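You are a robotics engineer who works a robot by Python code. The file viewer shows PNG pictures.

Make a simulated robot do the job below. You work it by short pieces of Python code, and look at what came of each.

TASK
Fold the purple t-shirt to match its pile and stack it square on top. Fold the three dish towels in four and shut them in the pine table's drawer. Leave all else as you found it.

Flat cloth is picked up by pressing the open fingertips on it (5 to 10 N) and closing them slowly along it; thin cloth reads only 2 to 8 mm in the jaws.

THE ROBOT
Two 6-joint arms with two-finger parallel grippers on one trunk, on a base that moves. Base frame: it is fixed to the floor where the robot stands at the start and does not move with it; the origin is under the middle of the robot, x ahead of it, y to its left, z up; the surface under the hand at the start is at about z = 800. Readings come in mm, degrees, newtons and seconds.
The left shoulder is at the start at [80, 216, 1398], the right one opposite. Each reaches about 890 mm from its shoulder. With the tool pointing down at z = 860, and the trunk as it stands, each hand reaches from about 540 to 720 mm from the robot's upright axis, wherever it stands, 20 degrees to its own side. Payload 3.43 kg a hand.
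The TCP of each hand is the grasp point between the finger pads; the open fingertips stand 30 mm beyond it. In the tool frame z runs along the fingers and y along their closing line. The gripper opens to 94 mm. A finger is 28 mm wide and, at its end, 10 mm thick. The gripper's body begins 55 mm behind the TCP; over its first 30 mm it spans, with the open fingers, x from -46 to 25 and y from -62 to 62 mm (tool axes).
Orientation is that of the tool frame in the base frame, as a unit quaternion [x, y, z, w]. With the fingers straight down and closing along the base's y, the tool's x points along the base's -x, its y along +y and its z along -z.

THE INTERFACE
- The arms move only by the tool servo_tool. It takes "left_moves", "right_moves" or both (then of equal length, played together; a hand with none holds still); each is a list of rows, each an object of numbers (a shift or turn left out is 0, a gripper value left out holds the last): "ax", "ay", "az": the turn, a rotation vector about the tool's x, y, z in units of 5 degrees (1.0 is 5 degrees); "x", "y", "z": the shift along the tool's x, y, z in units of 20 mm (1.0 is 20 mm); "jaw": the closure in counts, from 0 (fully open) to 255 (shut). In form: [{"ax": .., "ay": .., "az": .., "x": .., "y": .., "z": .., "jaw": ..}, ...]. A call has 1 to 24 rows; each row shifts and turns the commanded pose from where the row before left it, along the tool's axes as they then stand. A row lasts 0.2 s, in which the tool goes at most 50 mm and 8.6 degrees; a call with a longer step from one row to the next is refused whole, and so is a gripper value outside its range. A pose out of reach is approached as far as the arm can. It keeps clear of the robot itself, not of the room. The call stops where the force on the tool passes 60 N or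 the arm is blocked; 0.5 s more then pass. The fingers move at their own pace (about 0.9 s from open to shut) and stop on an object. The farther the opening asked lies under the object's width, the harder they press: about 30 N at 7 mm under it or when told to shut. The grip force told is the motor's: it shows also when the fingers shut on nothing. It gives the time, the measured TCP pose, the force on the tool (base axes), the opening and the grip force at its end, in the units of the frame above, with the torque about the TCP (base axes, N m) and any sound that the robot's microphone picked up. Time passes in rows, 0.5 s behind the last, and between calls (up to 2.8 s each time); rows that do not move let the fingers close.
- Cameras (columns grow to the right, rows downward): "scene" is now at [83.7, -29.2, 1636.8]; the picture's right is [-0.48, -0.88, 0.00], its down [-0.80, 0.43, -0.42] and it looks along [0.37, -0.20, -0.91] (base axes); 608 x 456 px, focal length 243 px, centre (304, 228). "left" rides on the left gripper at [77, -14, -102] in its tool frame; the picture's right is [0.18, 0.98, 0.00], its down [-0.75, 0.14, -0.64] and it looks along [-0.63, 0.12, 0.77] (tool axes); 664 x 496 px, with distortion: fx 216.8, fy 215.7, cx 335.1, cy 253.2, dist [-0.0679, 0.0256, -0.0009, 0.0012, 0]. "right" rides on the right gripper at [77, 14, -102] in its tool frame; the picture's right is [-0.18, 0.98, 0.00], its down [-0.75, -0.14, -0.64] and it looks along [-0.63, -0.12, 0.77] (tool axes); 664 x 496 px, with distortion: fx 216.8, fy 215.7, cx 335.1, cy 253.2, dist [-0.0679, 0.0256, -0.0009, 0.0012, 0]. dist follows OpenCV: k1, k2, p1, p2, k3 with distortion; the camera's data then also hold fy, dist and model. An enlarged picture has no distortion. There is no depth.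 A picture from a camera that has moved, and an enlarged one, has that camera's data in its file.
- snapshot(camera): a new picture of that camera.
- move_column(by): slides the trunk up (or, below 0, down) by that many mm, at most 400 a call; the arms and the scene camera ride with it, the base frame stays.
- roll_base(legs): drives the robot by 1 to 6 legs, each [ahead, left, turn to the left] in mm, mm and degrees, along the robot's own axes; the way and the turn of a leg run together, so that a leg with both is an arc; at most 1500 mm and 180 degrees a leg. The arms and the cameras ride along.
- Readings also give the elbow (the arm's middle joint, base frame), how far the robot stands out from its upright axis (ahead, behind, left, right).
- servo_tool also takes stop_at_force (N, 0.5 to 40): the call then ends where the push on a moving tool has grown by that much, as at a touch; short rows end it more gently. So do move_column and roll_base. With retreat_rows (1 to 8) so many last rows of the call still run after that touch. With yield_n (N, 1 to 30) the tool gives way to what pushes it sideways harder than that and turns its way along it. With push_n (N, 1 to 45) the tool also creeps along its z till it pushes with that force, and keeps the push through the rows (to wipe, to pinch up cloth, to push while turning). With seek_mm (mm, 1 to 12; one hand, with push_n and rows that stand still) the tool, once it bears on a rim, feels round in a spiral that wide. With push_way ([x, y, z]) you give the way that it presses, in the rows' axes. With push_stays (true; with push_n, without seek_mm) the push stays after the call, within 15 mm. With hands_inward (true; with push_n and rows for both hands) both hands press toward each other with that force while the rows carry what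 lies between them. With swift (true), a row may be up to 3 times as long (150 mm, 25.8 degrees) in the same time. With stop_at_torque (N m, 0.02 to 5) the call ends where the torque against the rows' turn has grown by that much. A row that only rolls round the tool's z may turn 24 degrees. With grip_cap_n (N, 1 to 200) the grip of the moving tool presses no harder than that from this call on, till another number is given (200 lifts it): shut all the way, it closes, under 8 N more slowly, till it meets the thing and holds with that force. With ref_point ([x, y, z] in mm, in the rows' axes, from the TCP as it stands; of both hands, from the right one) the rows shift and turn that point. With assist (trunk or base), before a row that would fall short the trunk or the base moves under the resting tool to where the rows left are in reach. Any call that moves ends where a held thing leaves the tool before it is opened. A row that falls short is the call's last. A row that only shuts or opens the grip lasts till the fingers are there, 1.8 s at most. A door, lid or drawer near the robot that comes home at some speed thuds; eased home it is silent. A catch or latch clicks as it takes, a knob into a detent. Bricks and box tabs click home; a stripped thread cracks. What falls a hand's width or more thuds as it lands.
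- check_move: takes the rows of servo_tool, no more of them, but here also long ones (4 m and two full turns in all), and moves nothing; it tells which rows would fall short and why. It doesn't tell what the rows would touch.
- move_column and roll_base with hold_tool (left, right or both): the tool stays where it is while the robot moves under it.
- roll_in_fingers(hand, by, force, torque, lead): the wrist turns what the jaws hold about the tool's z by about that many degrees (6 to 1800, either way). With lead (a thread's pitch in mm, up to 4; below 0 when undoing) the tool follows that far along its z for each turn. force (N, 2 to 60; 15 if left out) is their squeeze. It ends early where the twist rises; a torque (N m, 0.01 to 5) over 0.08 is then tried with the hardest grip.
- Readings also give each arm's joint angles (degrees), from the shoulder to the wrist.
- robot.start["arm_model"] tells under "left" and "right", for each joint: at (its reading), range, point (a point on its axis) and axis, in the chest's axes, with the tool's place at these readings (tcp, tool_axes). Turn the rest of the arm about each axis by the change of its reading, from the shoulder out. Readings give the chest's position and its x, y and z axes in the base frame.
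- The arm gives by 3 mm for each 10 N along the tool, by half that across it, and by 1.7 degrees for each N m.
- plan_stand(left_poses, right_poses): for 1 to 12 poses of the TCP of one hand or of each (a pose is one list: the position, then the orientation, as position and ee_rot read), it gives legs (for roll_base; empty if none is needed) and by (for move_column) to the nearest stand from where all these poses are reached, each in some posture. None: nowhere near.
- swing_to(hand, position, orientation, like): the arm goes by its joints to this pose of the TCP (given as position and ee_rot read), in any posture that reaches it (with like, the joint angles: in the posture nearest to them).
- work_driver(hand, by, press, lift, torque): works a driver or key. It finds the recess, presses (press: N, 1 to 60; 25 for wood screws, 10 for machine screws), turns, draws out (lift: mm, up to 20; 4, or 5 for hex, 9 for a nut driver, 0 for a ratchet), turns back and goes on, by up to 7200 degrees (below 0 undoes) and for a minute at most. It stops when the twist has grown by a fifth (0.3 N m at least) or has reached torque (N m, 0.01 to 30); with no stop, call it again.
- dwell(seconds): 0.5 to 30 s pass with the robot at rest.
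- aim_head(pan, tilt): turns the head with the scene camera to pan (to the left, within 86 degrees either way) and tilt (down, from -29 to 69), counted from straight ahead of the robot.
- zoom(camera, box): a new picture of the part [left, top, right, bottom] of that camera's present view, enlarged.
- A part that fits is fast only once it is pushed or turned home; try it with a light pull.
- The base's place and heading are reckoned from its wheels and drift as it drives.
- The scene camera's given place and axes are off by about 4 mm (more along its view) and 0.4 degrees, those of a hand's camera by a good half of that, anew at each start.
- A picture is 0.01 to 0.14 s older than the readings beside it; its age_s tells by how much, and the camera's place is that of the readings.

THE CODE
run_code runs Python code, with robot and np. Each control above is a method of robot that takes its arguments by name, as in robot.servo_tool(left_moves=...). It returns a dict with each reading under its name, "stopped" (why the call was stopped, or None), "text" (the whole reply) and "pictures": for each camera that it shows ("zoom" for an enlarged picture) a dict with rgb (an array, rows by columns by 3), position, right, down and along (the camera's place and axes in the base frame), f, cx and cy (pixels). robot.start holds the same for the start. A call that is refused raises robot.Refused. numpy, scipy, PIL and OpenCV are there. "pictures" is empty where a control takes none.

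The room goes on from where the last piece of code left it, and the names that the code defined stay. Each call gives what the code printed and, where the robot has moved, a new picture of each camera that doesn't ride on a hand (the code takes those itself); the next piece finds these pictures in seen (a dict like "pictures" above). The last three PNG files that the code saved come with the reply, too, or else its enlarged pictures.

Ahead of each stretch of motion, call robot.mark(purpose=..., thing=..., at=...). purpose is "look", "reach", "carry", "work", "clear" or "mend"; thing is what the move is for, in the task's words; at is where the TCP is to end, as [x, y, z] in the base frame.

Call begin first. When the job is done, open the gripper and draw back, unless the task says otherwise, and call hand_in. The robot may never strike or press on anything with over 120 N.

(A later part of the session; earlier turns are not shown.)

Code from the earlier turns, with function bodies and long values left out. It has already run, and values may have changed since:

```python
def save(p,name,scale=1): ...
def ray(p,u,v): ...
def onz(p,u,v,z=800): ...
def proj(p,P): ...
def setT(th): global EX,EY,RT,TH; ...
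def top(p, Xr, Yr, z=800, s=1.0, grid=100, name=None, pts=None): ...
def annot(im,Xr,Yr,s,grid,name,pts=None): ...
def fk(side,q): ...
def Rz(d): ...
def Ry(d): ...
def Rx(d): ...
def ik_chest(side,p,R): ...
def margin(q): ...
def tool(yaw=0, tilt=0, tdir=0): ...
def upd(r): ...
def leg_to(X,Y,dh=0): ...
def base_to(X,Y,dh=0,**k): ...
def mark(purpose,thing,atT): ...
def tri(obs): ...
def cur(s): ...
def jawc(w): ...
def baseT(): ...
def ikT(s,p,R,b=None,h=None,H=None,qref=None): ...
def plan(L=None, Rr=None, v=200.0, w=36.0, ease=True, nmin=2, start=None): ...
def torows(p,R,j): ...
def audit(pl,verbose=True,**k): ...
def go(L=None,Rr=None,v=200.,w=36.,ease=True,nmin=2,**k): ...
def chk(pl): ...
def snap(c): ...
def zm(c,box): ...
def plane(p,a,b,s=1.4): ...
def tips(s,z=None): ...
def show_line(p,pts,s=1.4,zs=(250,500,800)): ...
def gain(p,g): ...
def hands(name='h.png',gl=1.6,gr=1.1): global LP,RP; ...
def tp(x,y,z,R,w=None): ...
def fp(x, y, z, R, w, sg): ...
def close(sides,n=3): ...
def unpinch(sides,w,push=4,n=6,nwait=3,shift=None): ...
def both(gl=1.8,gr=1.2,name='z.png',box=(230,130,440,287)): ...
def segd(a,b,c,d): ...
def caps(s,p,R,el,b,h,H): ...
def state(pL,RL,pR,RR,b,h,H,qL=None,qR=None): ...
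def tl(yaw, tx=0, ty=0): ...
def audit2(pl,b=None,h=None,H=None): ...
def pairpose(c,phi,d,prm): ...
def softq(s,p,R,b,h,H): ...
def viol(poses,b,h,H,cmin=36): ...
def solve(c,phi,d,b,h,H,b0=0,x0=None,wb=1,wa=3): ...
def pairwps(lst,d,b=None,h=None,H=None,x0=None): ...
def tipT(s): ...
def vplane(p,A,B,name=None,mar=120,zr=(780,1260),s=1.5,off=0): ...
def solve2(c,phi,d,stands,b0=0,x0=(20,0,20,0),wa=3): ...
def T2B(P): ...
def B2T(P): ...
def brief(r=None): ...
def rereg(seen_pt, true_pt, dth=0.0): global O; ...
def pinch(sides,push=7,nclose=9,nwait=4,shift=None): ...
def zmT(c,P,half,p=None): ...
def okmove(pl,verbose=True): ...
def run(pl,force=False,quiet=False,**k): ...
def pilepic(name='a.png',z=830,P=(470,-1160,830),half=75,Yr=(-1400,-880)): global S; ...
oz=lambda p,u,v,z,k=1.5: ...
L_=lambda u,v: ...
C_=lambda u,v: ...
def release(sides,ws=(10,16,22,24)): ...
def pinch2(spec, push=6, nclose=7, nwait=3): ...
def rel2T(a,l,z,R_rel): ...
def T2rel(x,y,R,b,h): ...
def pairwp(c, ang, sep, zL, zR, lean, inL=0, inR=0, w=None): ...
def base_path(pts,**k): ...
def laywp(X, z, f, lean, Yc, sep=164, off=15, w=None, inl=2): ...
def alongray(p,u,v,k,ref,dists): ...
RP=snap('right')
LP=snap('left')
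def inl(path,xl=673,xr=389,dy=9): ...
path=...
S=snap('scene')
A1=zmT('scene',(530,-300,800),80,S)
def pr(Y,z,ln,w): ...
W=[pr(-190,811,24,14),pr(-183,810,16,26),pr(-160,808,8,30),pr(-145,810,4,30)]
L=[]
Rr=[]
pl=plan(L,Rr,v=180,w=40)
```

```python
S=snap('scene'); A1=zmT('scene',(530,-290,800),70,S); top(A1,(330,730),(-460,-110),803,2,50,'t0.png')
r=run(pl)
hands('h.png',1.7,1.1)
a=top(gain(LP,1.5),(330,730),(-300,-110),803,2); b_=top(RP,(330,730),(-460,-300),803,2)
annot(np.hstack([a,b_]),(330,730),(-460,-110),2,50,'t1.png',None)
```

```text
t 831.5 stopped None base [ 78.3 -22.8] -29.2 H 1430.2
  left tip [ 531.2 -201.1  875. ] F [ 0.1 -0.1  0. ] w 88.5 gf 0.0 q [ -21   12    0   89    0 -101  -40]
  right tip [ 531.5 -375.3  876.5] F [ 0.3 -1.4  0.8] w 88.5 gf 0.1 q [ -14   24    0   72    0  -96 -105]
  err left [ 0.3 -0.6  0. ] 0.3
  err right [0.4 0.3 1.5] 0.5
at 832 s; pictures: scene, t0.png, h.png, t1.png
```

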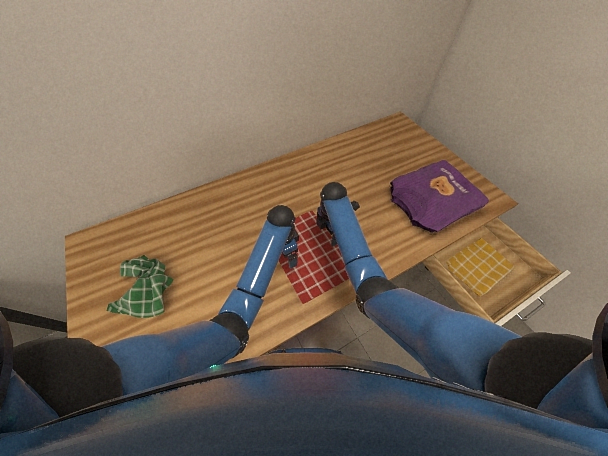

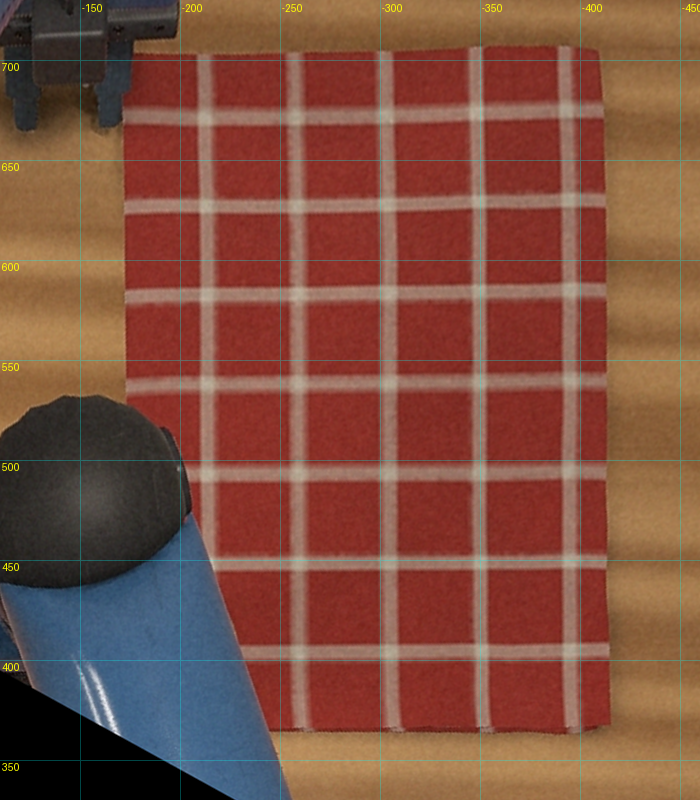

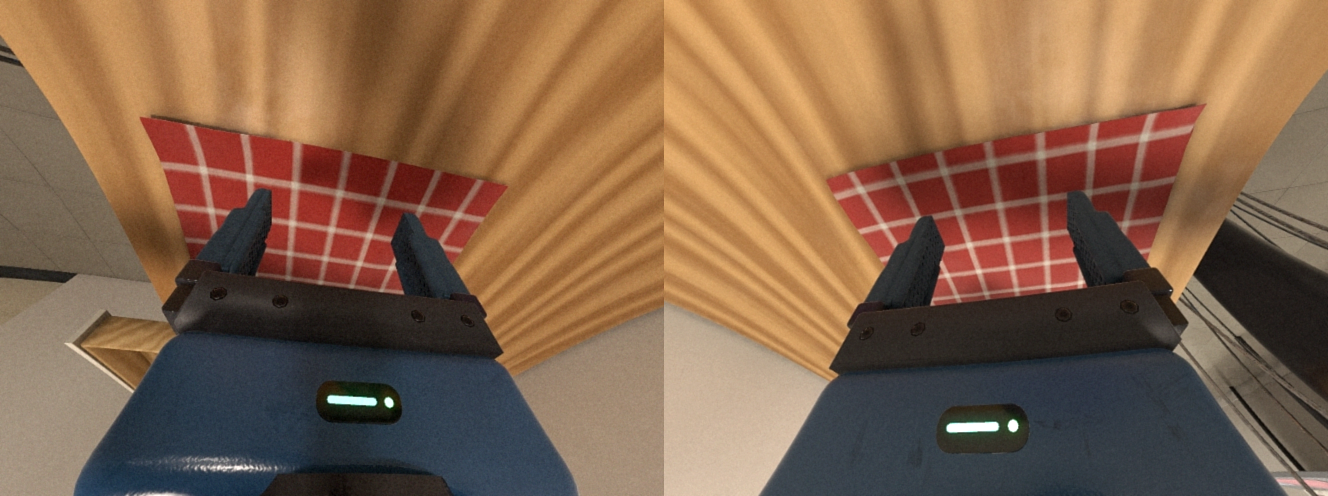

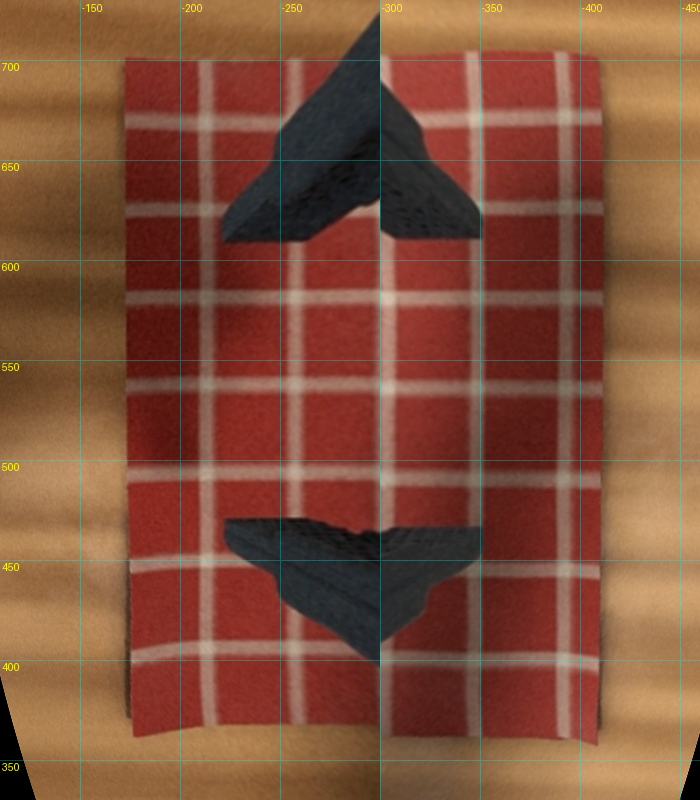

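```python
RL=tl(-90); RR=tl(90)
r=go([tp(534,-203,835,RL,90),tp(534,-203,806,RL,90)],[tp(533,-376,835,RR,94),tp(533,-376,806,RR,94)],v=130,quiet=True)
r=pinch(['left','right'],push=9,nclose=16,nwait=3)
LP=snap('left'); RP=snap('right'); both(1.8,1.3,'z.png',(230,120,450,285))
a=top(gain(LP,1.5),(330,730),(-300,-110),803,2); b_=top(RP,(330,730),(-460,-300),803,2)
annot(np.hstack([a,b_]),(330,730),(-460,-110),2,50,'t1.png',None)
```

```text
t 846.3 stopped None base [ 78.3 -22.8] -29.2 H 1430.2
  left tip [ 534.4 -203.4  802. ] F [1.2 0.2 8.9] w 7.3 gf 12.3 q [-20  14   0  74   0 -88 -41]
  right tip [ 533.6 -375.3  802.3] F [-0.7 -1.4  9.1] w 14.0 gf 24.4 q [ -14   27    0   53    0  -80 -104]
at 846 s; pictures: scene, z.png, t1.png
```

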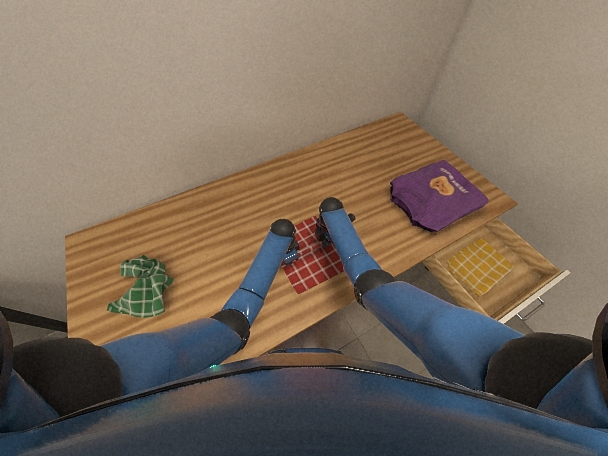

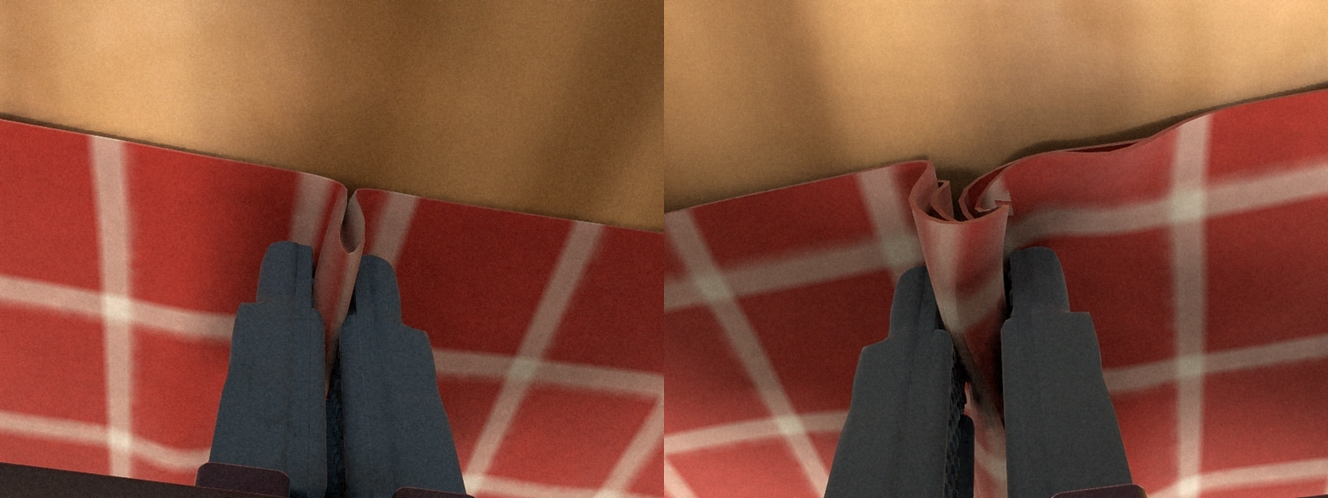

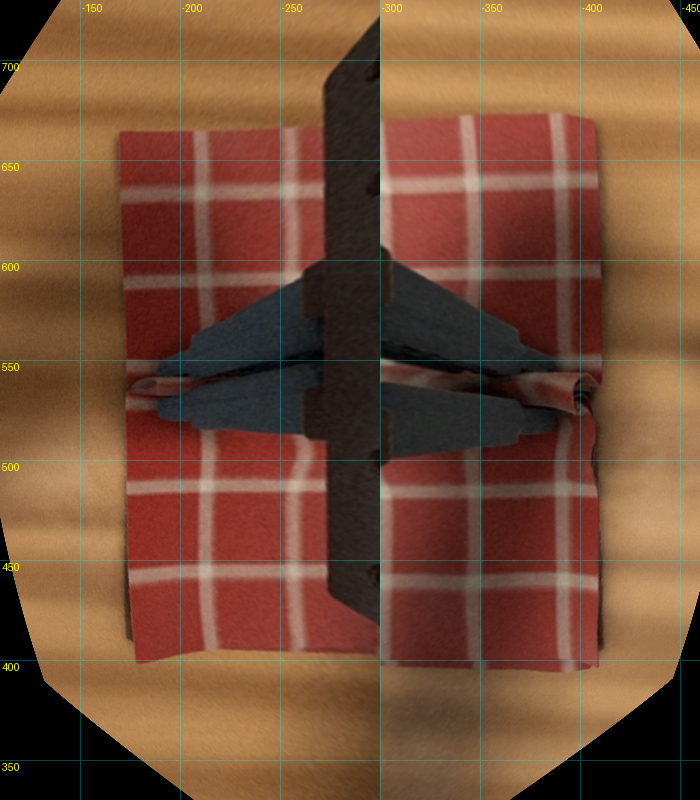

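```python
b,h=baseT(); c0=np.array([534,-289.5]); c1=b+(Rz(h)@np.array([500,0,0.]))[:2]
W=[pairwp(c0,90,172,865,865,3),pairwp(c0,90,172,935,935,12),pairwp((c0+c1)/2,90+h/2,172,962,962,18,-1,1),pairwp(c1,90+h,172,968,968,22,-2,2)]
mark('work','the red dish towel',W[-1][1][0])
pl=plan([w[0] for w in W],[w[1] for w in W],v=120,w=25); audit(pl); audit2(pl)
r=run(pl)
S=snap('scene'); save(gain(zmT('scene',(c1[0],c1[1],900),60,S),1.4),'z2.png',1.5); both(1.8,1.3,'z.png',(170,90,500,337))
```

```text
audit left rows 13 margin (np.float64(10.0), 6, array([ -26.,    9.,    0.,  103.,  -10., -105.,  -38.])) elbow z 1070 jump 6 end q [-20.   3.   0. 115.  -6. -96. -72.]
 audit right rows 13 margin (np.float64(16.7), 8, array([-14.,  14.,   0., 100.,   2., -98., -96.])) elbow z 1070 jump 7 end q [-20.   3.   0. 115.  -6. -96. -72.]
 clearance [76, 76, 76, 76, 76, 76, 76, 77, 78, 79, 81, 82, 83, 83]
t 849.4 stopped None base [ 78.3 -22.8] -29.2 H 1430.2
  left tip [ 556.5 -192.2  963.1] F [ 0.  -0.1 -1. ] w 7.3 gf 11.1 q [-21   3   0 114  -6 -96 -72]
  right tip [ 472.7 -343.   964.5] F [ 1.2 -0.2  0.9] w 6.6 gf 3.2 q [-19   3   0 114  -5 -96 -72]
  err left [-0.3 -1.1 -4.8] 0.6
  err right [-0.3 -1.6 -3.5] 0.3
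at 850 s; pictures: scene, z2.png, z.png
```

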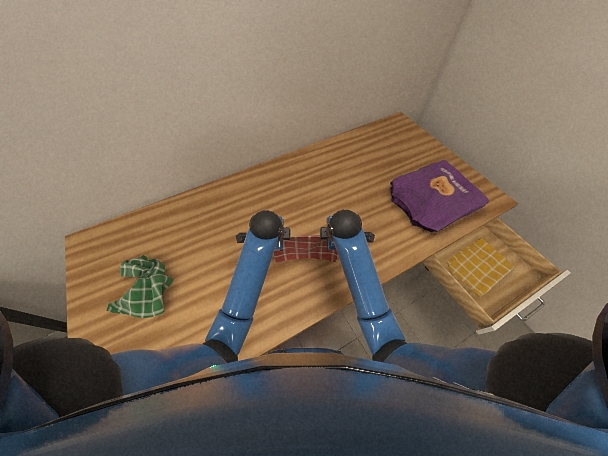

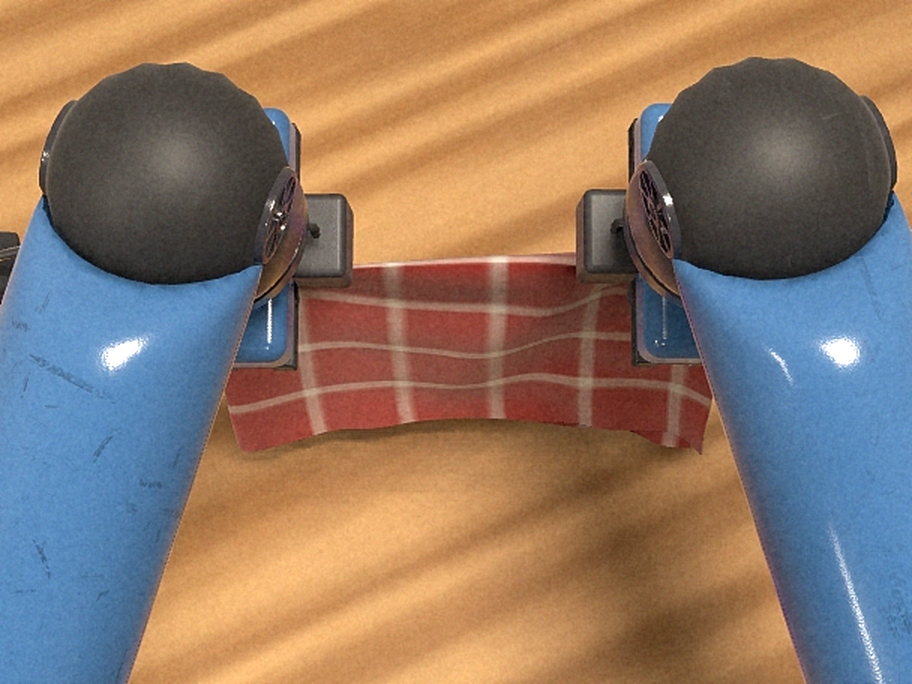

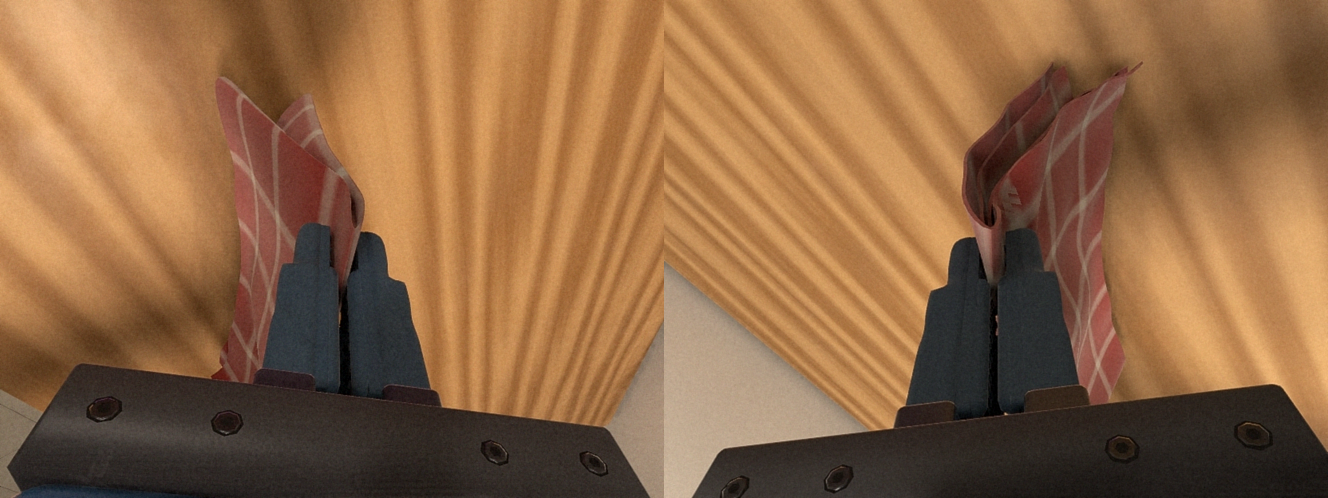

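```python
mark('carry','the red dish towel',[180,-1040,990])
r=base_path([(-315,-430,0),(-315,-955,0)]); brief(r)
S=snap('scene'); Zs=zmT('scene',(170,-945,850),130,S); save(Zs,'z2.png',1.5)
LP=snap('left'); RP=snap('right'); save(gain(LP,1.8),'l.png',1.5); save(gain(RP,1.3),'r.png',1.5)
```

```text
t 858.0 stopped None base [-315.9 -986.1] 0.7 H 1430.2
  left tip [ 183.6 -896.9  963.1] F [ 1.1 -0.4 -1. ] w 7.3 gf 10.3 q [-21   3   0 114  -6 -96 -72]
  right tip [  185.4 -1069.6   964.9] F [ 1.1 -0.8  0.6] w 6.6 gf 4.1 q [-19   3   0 114  -5 -96 -72]
at 858 s; pictures: scene, z2.png, l.png, r.png
```

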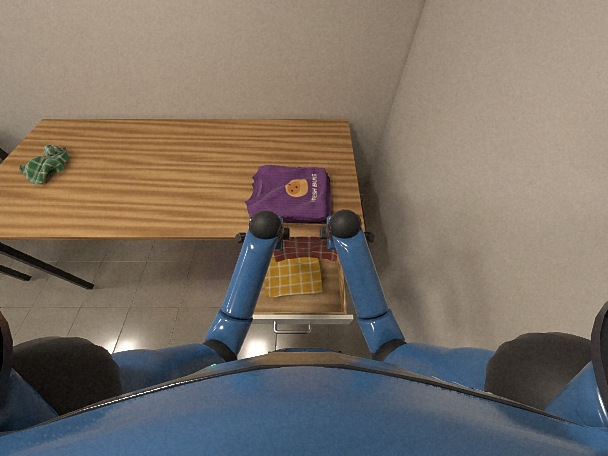

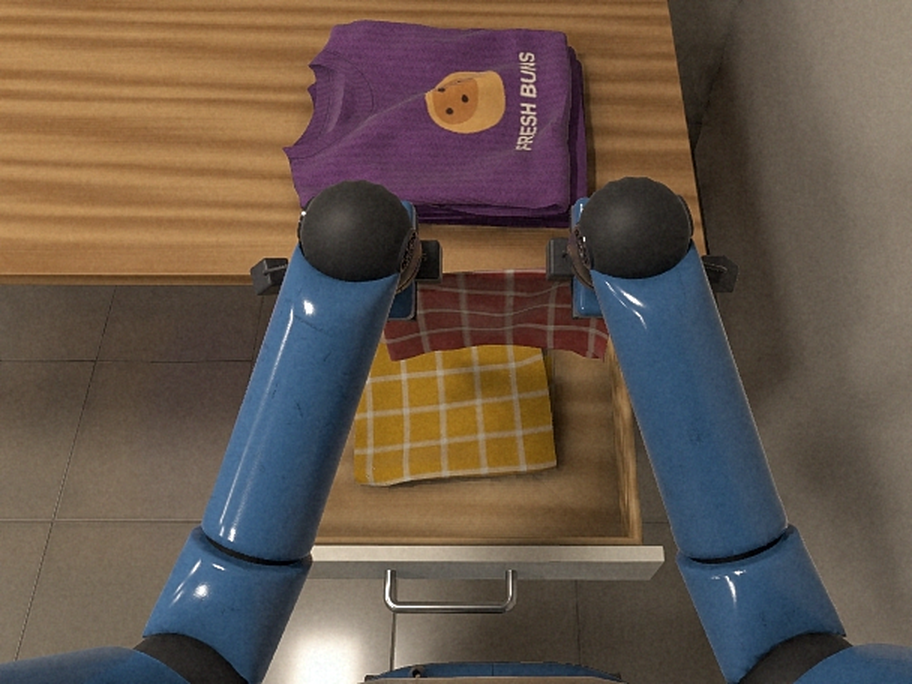

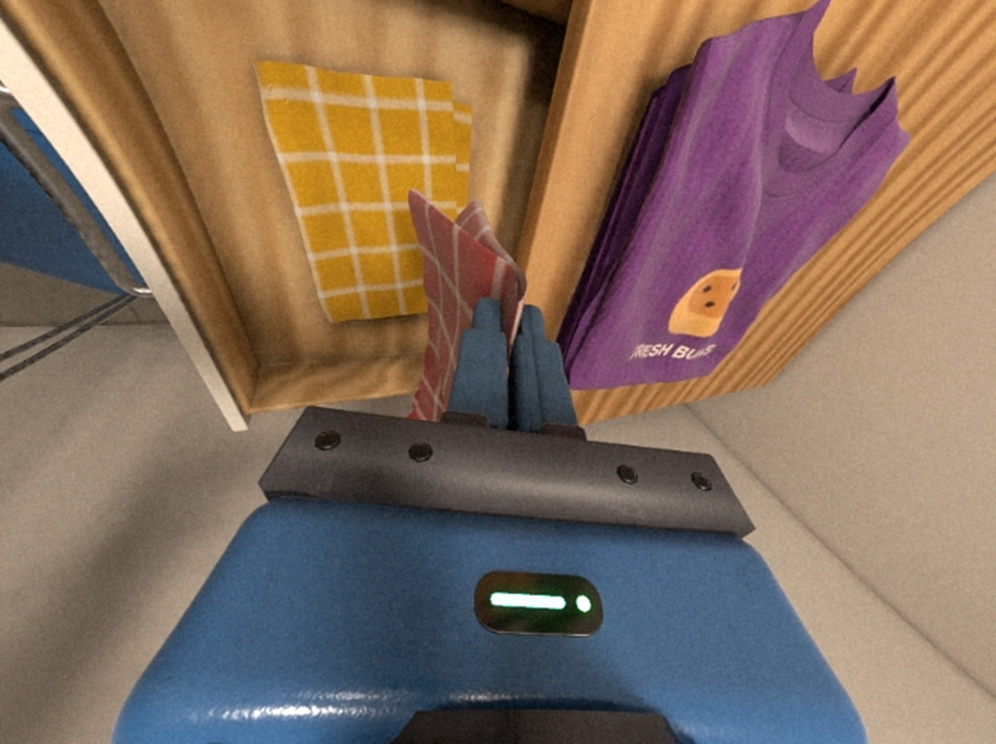

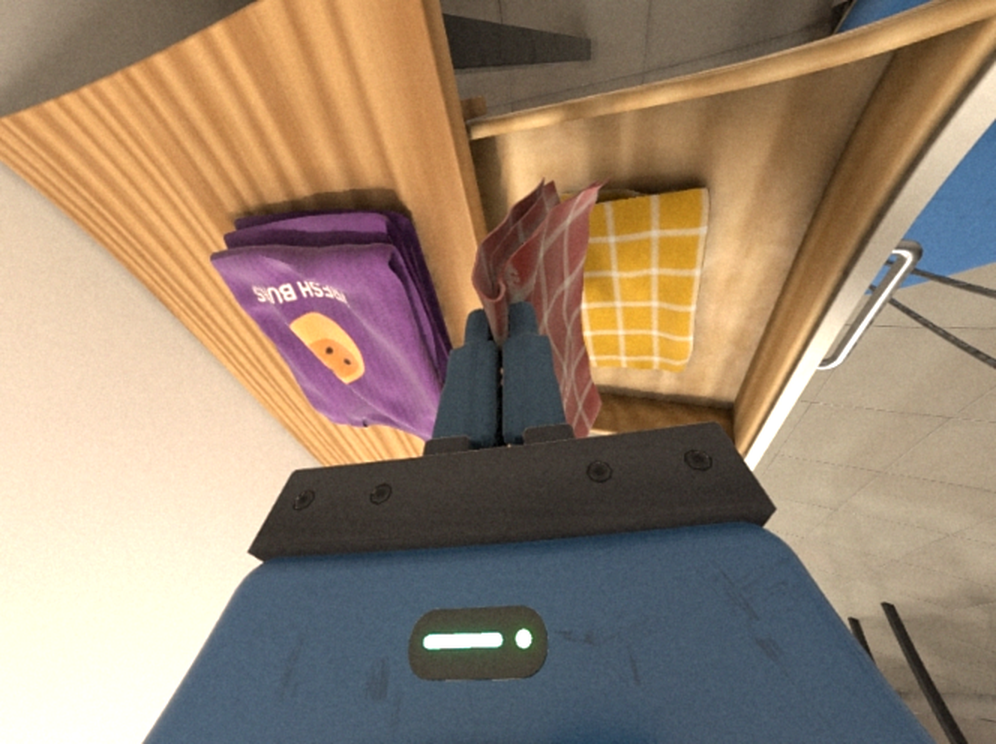

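```python
k=1.5
print('edge',oz(Zs,5,274,800),oz(Zs,240,275,800),oz(Zs,500,275,800) ,'handle',oz(Zs,391,607,720),oz(Zs,511,607,720),'front wall R',oz(Zs,630,538,760))
print('hem near R',tri([(Zs,603/k,360/k),(RP,608/k,180/k)]),'hem near L',tri([(Zs,391/k,359/k),(LP,412/k,189/k)]))
print('yellow near R',tri([(Zs,556/k,466/k),(RP,708/k,188/k)]),'near L',tri([(Zs,356/k,481/k),(LP,257/k,62/k)]))
for z in (690,700): print(z,oz(LP,450,82,z),oz(LP,470,103,z))
for z in (835,): print(oz(LP,474,201,z),oz(RP,545,178,z),oz(Zs,480,346,z))
```

```text
edge [ 278. -404.  800.] [ 280. -682.  800.] [ 284. -989.  800.] handle [ -71. -879.  720.] [  -69. -1004.   720.] front wall R [   -7. -1127.   760.]
hem near R (array([  155.5, -1099.6,   844.1]), [1.3, 1.3]) hem near L (array([ 164. , -872.2,  825.4]), [1.0, 1.0])
yellow near R (array([   83.8, -1056.4,   709.1]), [0.6, 0.6]) near L (array([  69.6, -826.2,  691.6]), [1.4, 1.4])
690 [ 220. -810.  690.] [ 241. -822.  690.]
700 [ 218. -810.  700.] [ 238. -822.  700.]
[ 207. -874.  835.] [  197. -1104.   835.] [ 175. -968.  835.]
at 858 s; pictures: none, as the robot has not moved
```

```python
rereg((-70,-941.5),(-70,-954),0.55)
print(oz(Zs,5,274,800),oz(Zs,500,275,800),oz(Zs,391,607,720),oz(Zs,511,607,720)); brief()
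Yc=-947
path=[(205,905,0,22),(244,848,0,22),(243,831,0,22),(215,819,.15,24),(178,798,.4,26),(145,766,.65,27),(120,734,.85,27),(109,717,1,26)]
W=[laywp(X,z,f,ln,Yc,172,0) for X,z,f,ln in path]
pl=plan([w[0] for w in W],[w[1] for w in W],v=110); audit(pl); audit2(pl)
mark('carry','the red dish towel',W[-1][1][0])
r=run(pl)
S=snap('scene'); save(gain(zmT('scene',(150,-955,700),65,S),1.3),'z2.png',1.5); both(1.8,1.3,'z.png',(170,90,500,337))
```

```text
[ 283. -419.  800.] [  284. -1005.   800.] [ -70. -891.  720.] [  -70. -1017.   720.]
t 858.0 stopped None base [-316.3 -996.2] 0.2 H 1430.2
  left tip [ 184.  -911.9  963.1] F [ 1.1 -0.4 -1. ] w 7.3 gf 10.3 q [-21   3   0 114  -6 -96 -72]
  right tip [  184.2 -1084.5   964.9] F [ 1.1 -0.8  0.6] w 6.6 gf 4.1 q [-19   3   0 114  -5 -96 -72]
 audit left rows 17 margin (np.float64(19.2), 0, array([-21.,   3.,   0., 114.,  -6., -96., -72.])) elbow z 1066 jump 6 end q [-17. -11.   0.  82.  -8. -45. -69.]
 audit right rows 17 margin (np.float64(19.0), 0, array([-19.,   3.,   0., 115.,  -5., -96., -72.])) elbow z 1066 jump 6 end q [-35.  -5.   0.  76. -17. -50. -46.]
 clearance [84, 84, 84, 84, 83, 83, 83, 83, 83, 83, 83, 83, 83, 83, 83, 83, 83, 83]
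t 862.5 stopped None base [-316.2 -996.7] 0.2 H 1430.2
  left tip [ 109.8 -861.8  717.1] F [1.2 0.3 0.4] w 7.3 gf 11.2 q [-17 -11   0  82  -8 -45 -69]
  right tip [  109.6 -1033.2   717.1] F [-0.9 -0.4  1.6] w 6.6 gf 3.1 q [-35  -4   0  76 -17 -50 -46]
  err left [ 0.7 -0.8  0.1] 0.2
  err right [ 0.6 -0.2  0.1] 0.1
at 863 s; pictures: scene, z2.png, z.png
```

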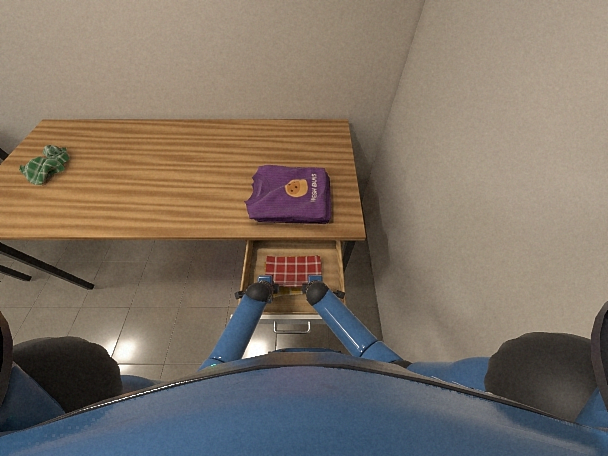

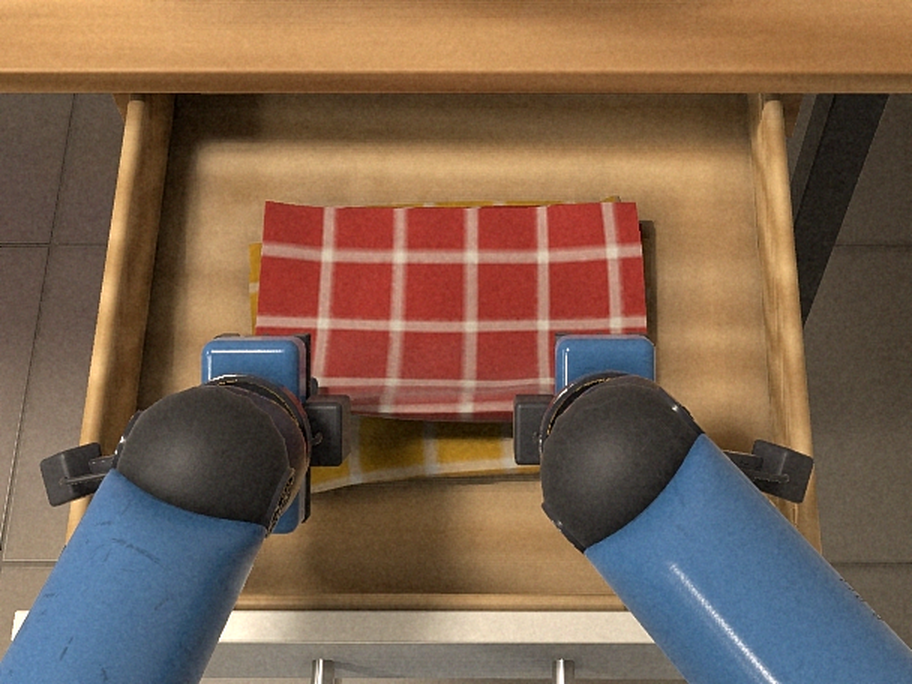

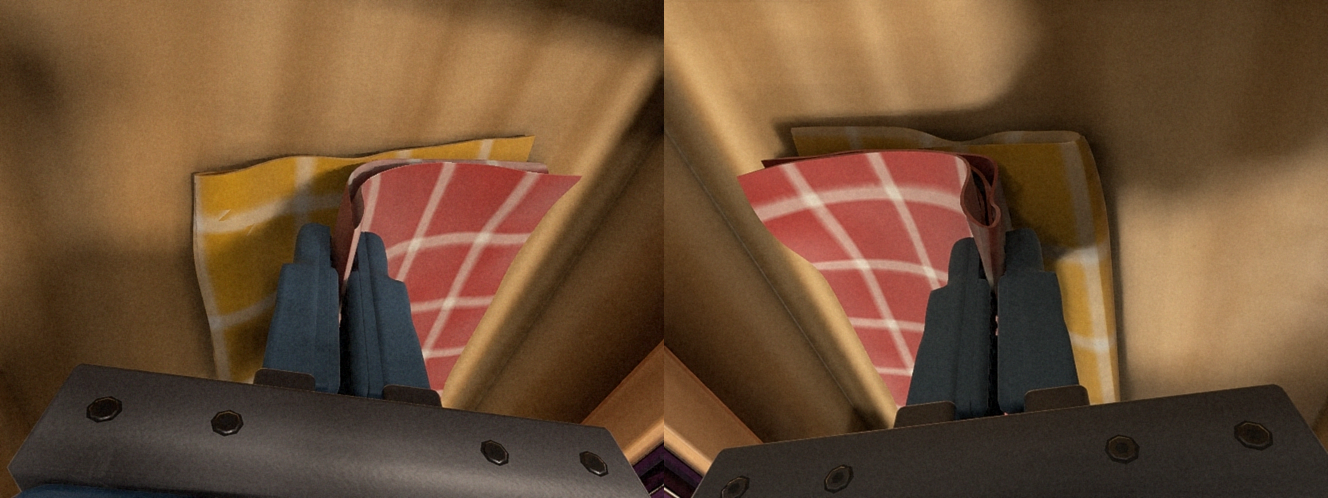

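```python
mark('clear','the red dish towel',[60,-1085,930])
release(['left','right'],(14,22,28))
W=[laywp(X,z,1,ln,Yc,172,0,w) for X,z,ln,w in ((98,721,17,32),(70,723,8,34),(52,735,5,36))]
go([w[0] for w in W],[w[1] for w in W],v=50,w=22,quiet=True)
r=go([tp(52,-850,800,tl(-90,8,0),40),tp(80,-835,900,tl(-90,15,0),48)],[tp(52,-1050,800,tl(90,8,0),40),tp(80,-1130,900,tl(90,15,0),48)],v=170)
S=snap('scene'); save(gain(zmT('scene',(150,-955,700),60,S),1.3),'z2.png',1.5); both(1.8,1.3,'z.png',(180,90,480,314))
```

```text
t 867.9 stopped None base [-316.2 -996.7] 0.2 H 1430.2
  left tip [  80.3 -834.5  899.9] F [ 0.8  1.9 -1.8] w 48.3 gf 0.2 q [-12 -14   0 121  -3 -92 -79]
  right tip [   80.3 -1130.7   899.7] F [ 0.  -0.3  0.3] w 47.9 gf 0.1 q [-17 -13   0 120  -4 -93 -73]
  err left [ 0.3  0.6 -0.1] 0.1
  err right [ 0.4 -0.8 -0.3] 0.2
at 868 s; pictures: scene, z2.png, z.png
```

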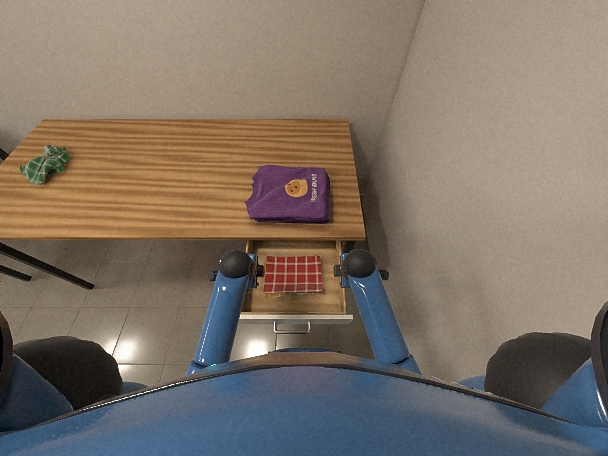

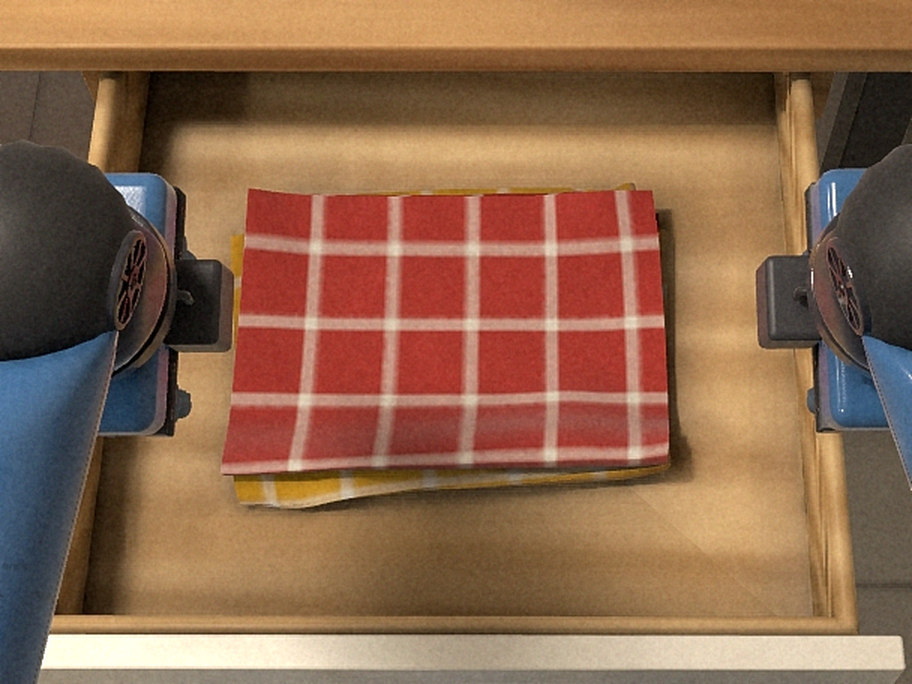

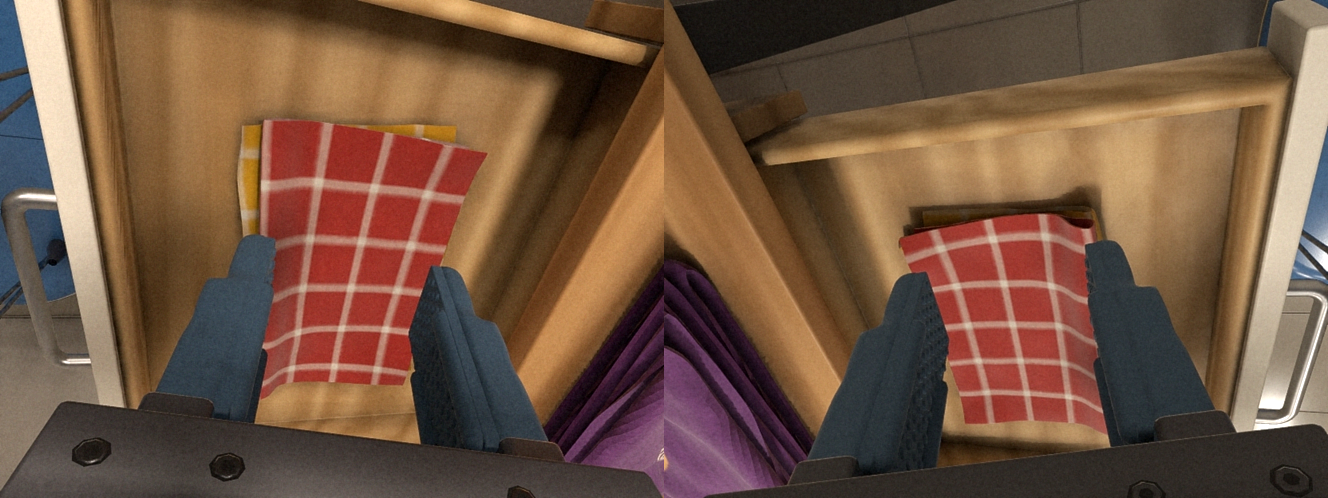

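```python
box=(180,90,480,314); ZL=zm('left',box); ZR=zm('right',box); ZS=zmT('scene',(150,-955,700),60,S); k=1.5
print('near L',tri([(ZS,222/k,470/k),(ZL,263,120),(ZR,1107-664,431)]))
print('far L',tri([(ZS,248/k,189/k),(ZL,487,153),(ZR,964-664,423)]))
print('far R',tri([(ZS,652/k,191/k),(ZL,404,385),(ZR,898-664,238)]))
print('near R',tri([(ZS,668/k,458/k),(ZL,260,396),(ZR,1090-664,229)]))
save(gain(zm('right',(240,160,400,280)),1.6),'z.png',1.5)
```

```text
near L (array([  79.9, -833. ,  704.9]), [1.4, 1.5, 1.7])
far L (array([ 241.5, -833.8,  709.8]), [1.3, 0.9, 0.6])
far R (array([  238.3, -1064.6,   714.9]), [0.1, 1.6, 1.7])
near R (array([   84.5, -1066.1,   719.3]), [2.9, 6.1, 4.0])
at 868 s; pictures: z.png
```

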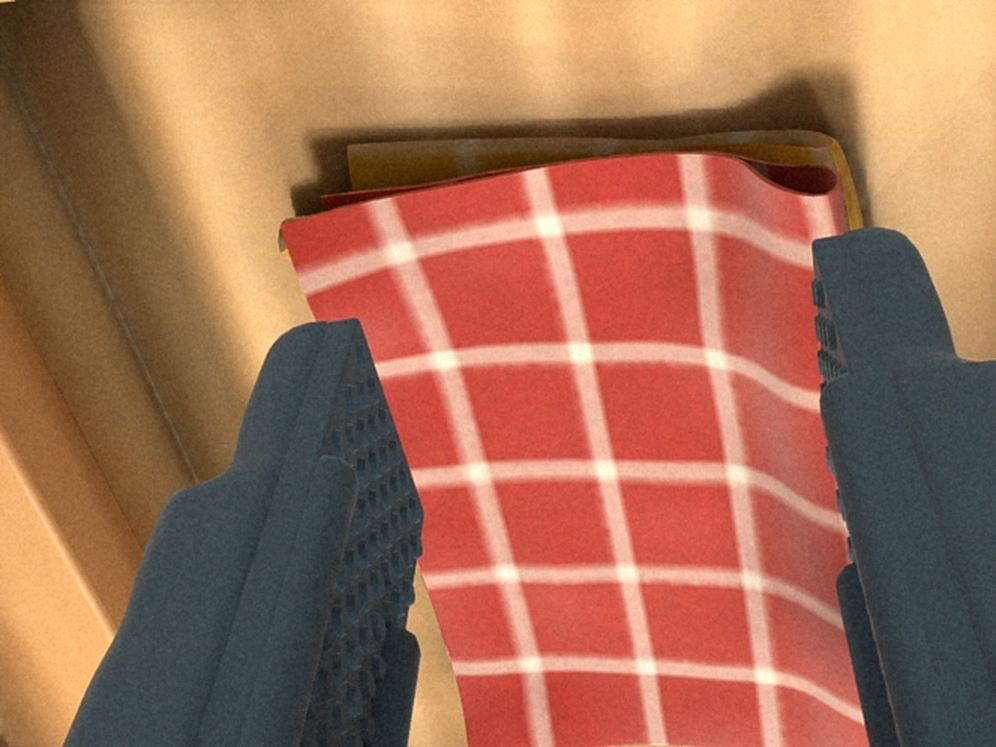

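```python
mark('reach','the green dish towel',[450,100,930])
r=base_path([(-320,-520,0),(50,215,0)]); brief(r)
S=snap('scene'); ZG=zmT('scene',(700,320,820),42,S); save(gain(ZG,1.3),'z.png',2); hands('h.png',1.8,1.2)
```

```text
t 875.3 stopped None base [ 40.7 236. ] 0.5 H 1430.2
  left tip [436.  398.3 900.3] F [ 0.3  0.5 -0.3] w 48.3 gf 0.1 q [-12 -14   0 121  -3 -92 -79]
  right tip [437.3 102.4 899.9] F [ 0.3 -0.8  1.9] w 47.9 gf 0.1 q [-17 -13   0 120  -4 -93 -73]
at 875 s; pictures: scene, z.png, h.png
```

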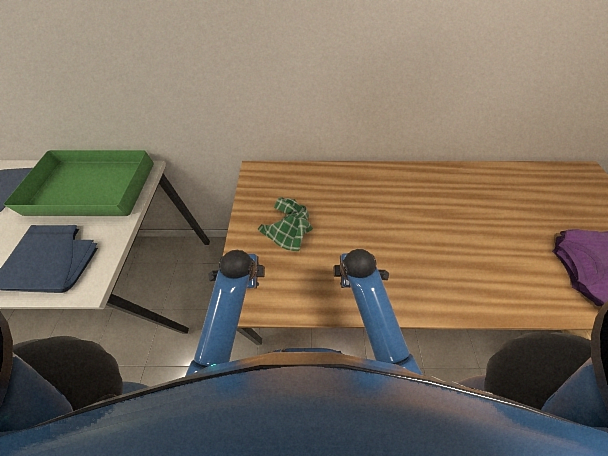

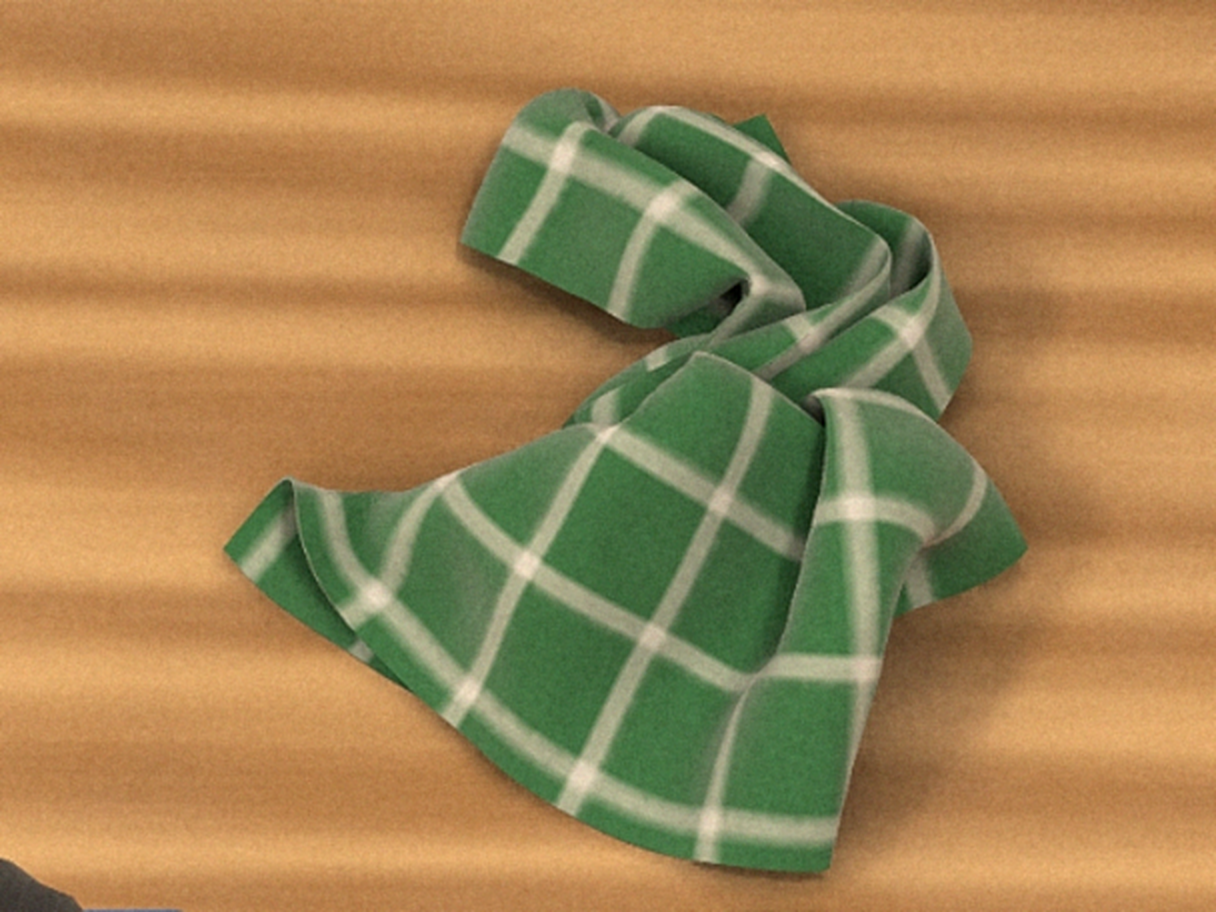

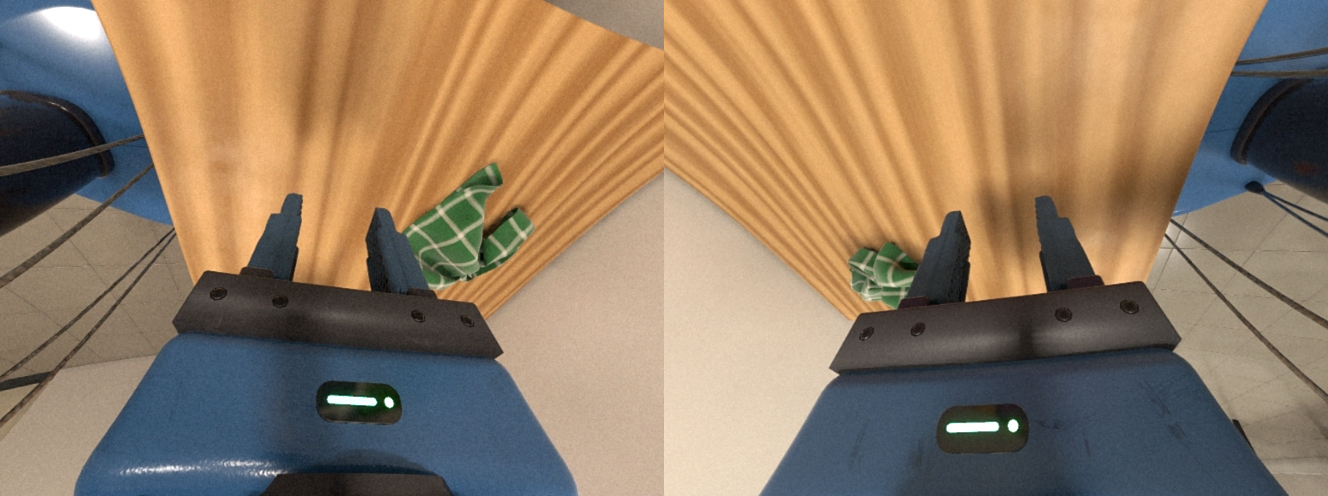

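```python
A2=zm('left',(440,150,560,270)); save(gain(A2,1.9),'a2.png',1.8)
A3=zm('right',(175,230,265,310)); save(gain(A3,1.5),'a3.png',1.6)
A1=zm('scene',(254,192,304,242)); save(gain(A1,1.4),'a1.png',2)
```

```text
at 875 s; pictures: a2.png, a3.png, a1.png
```

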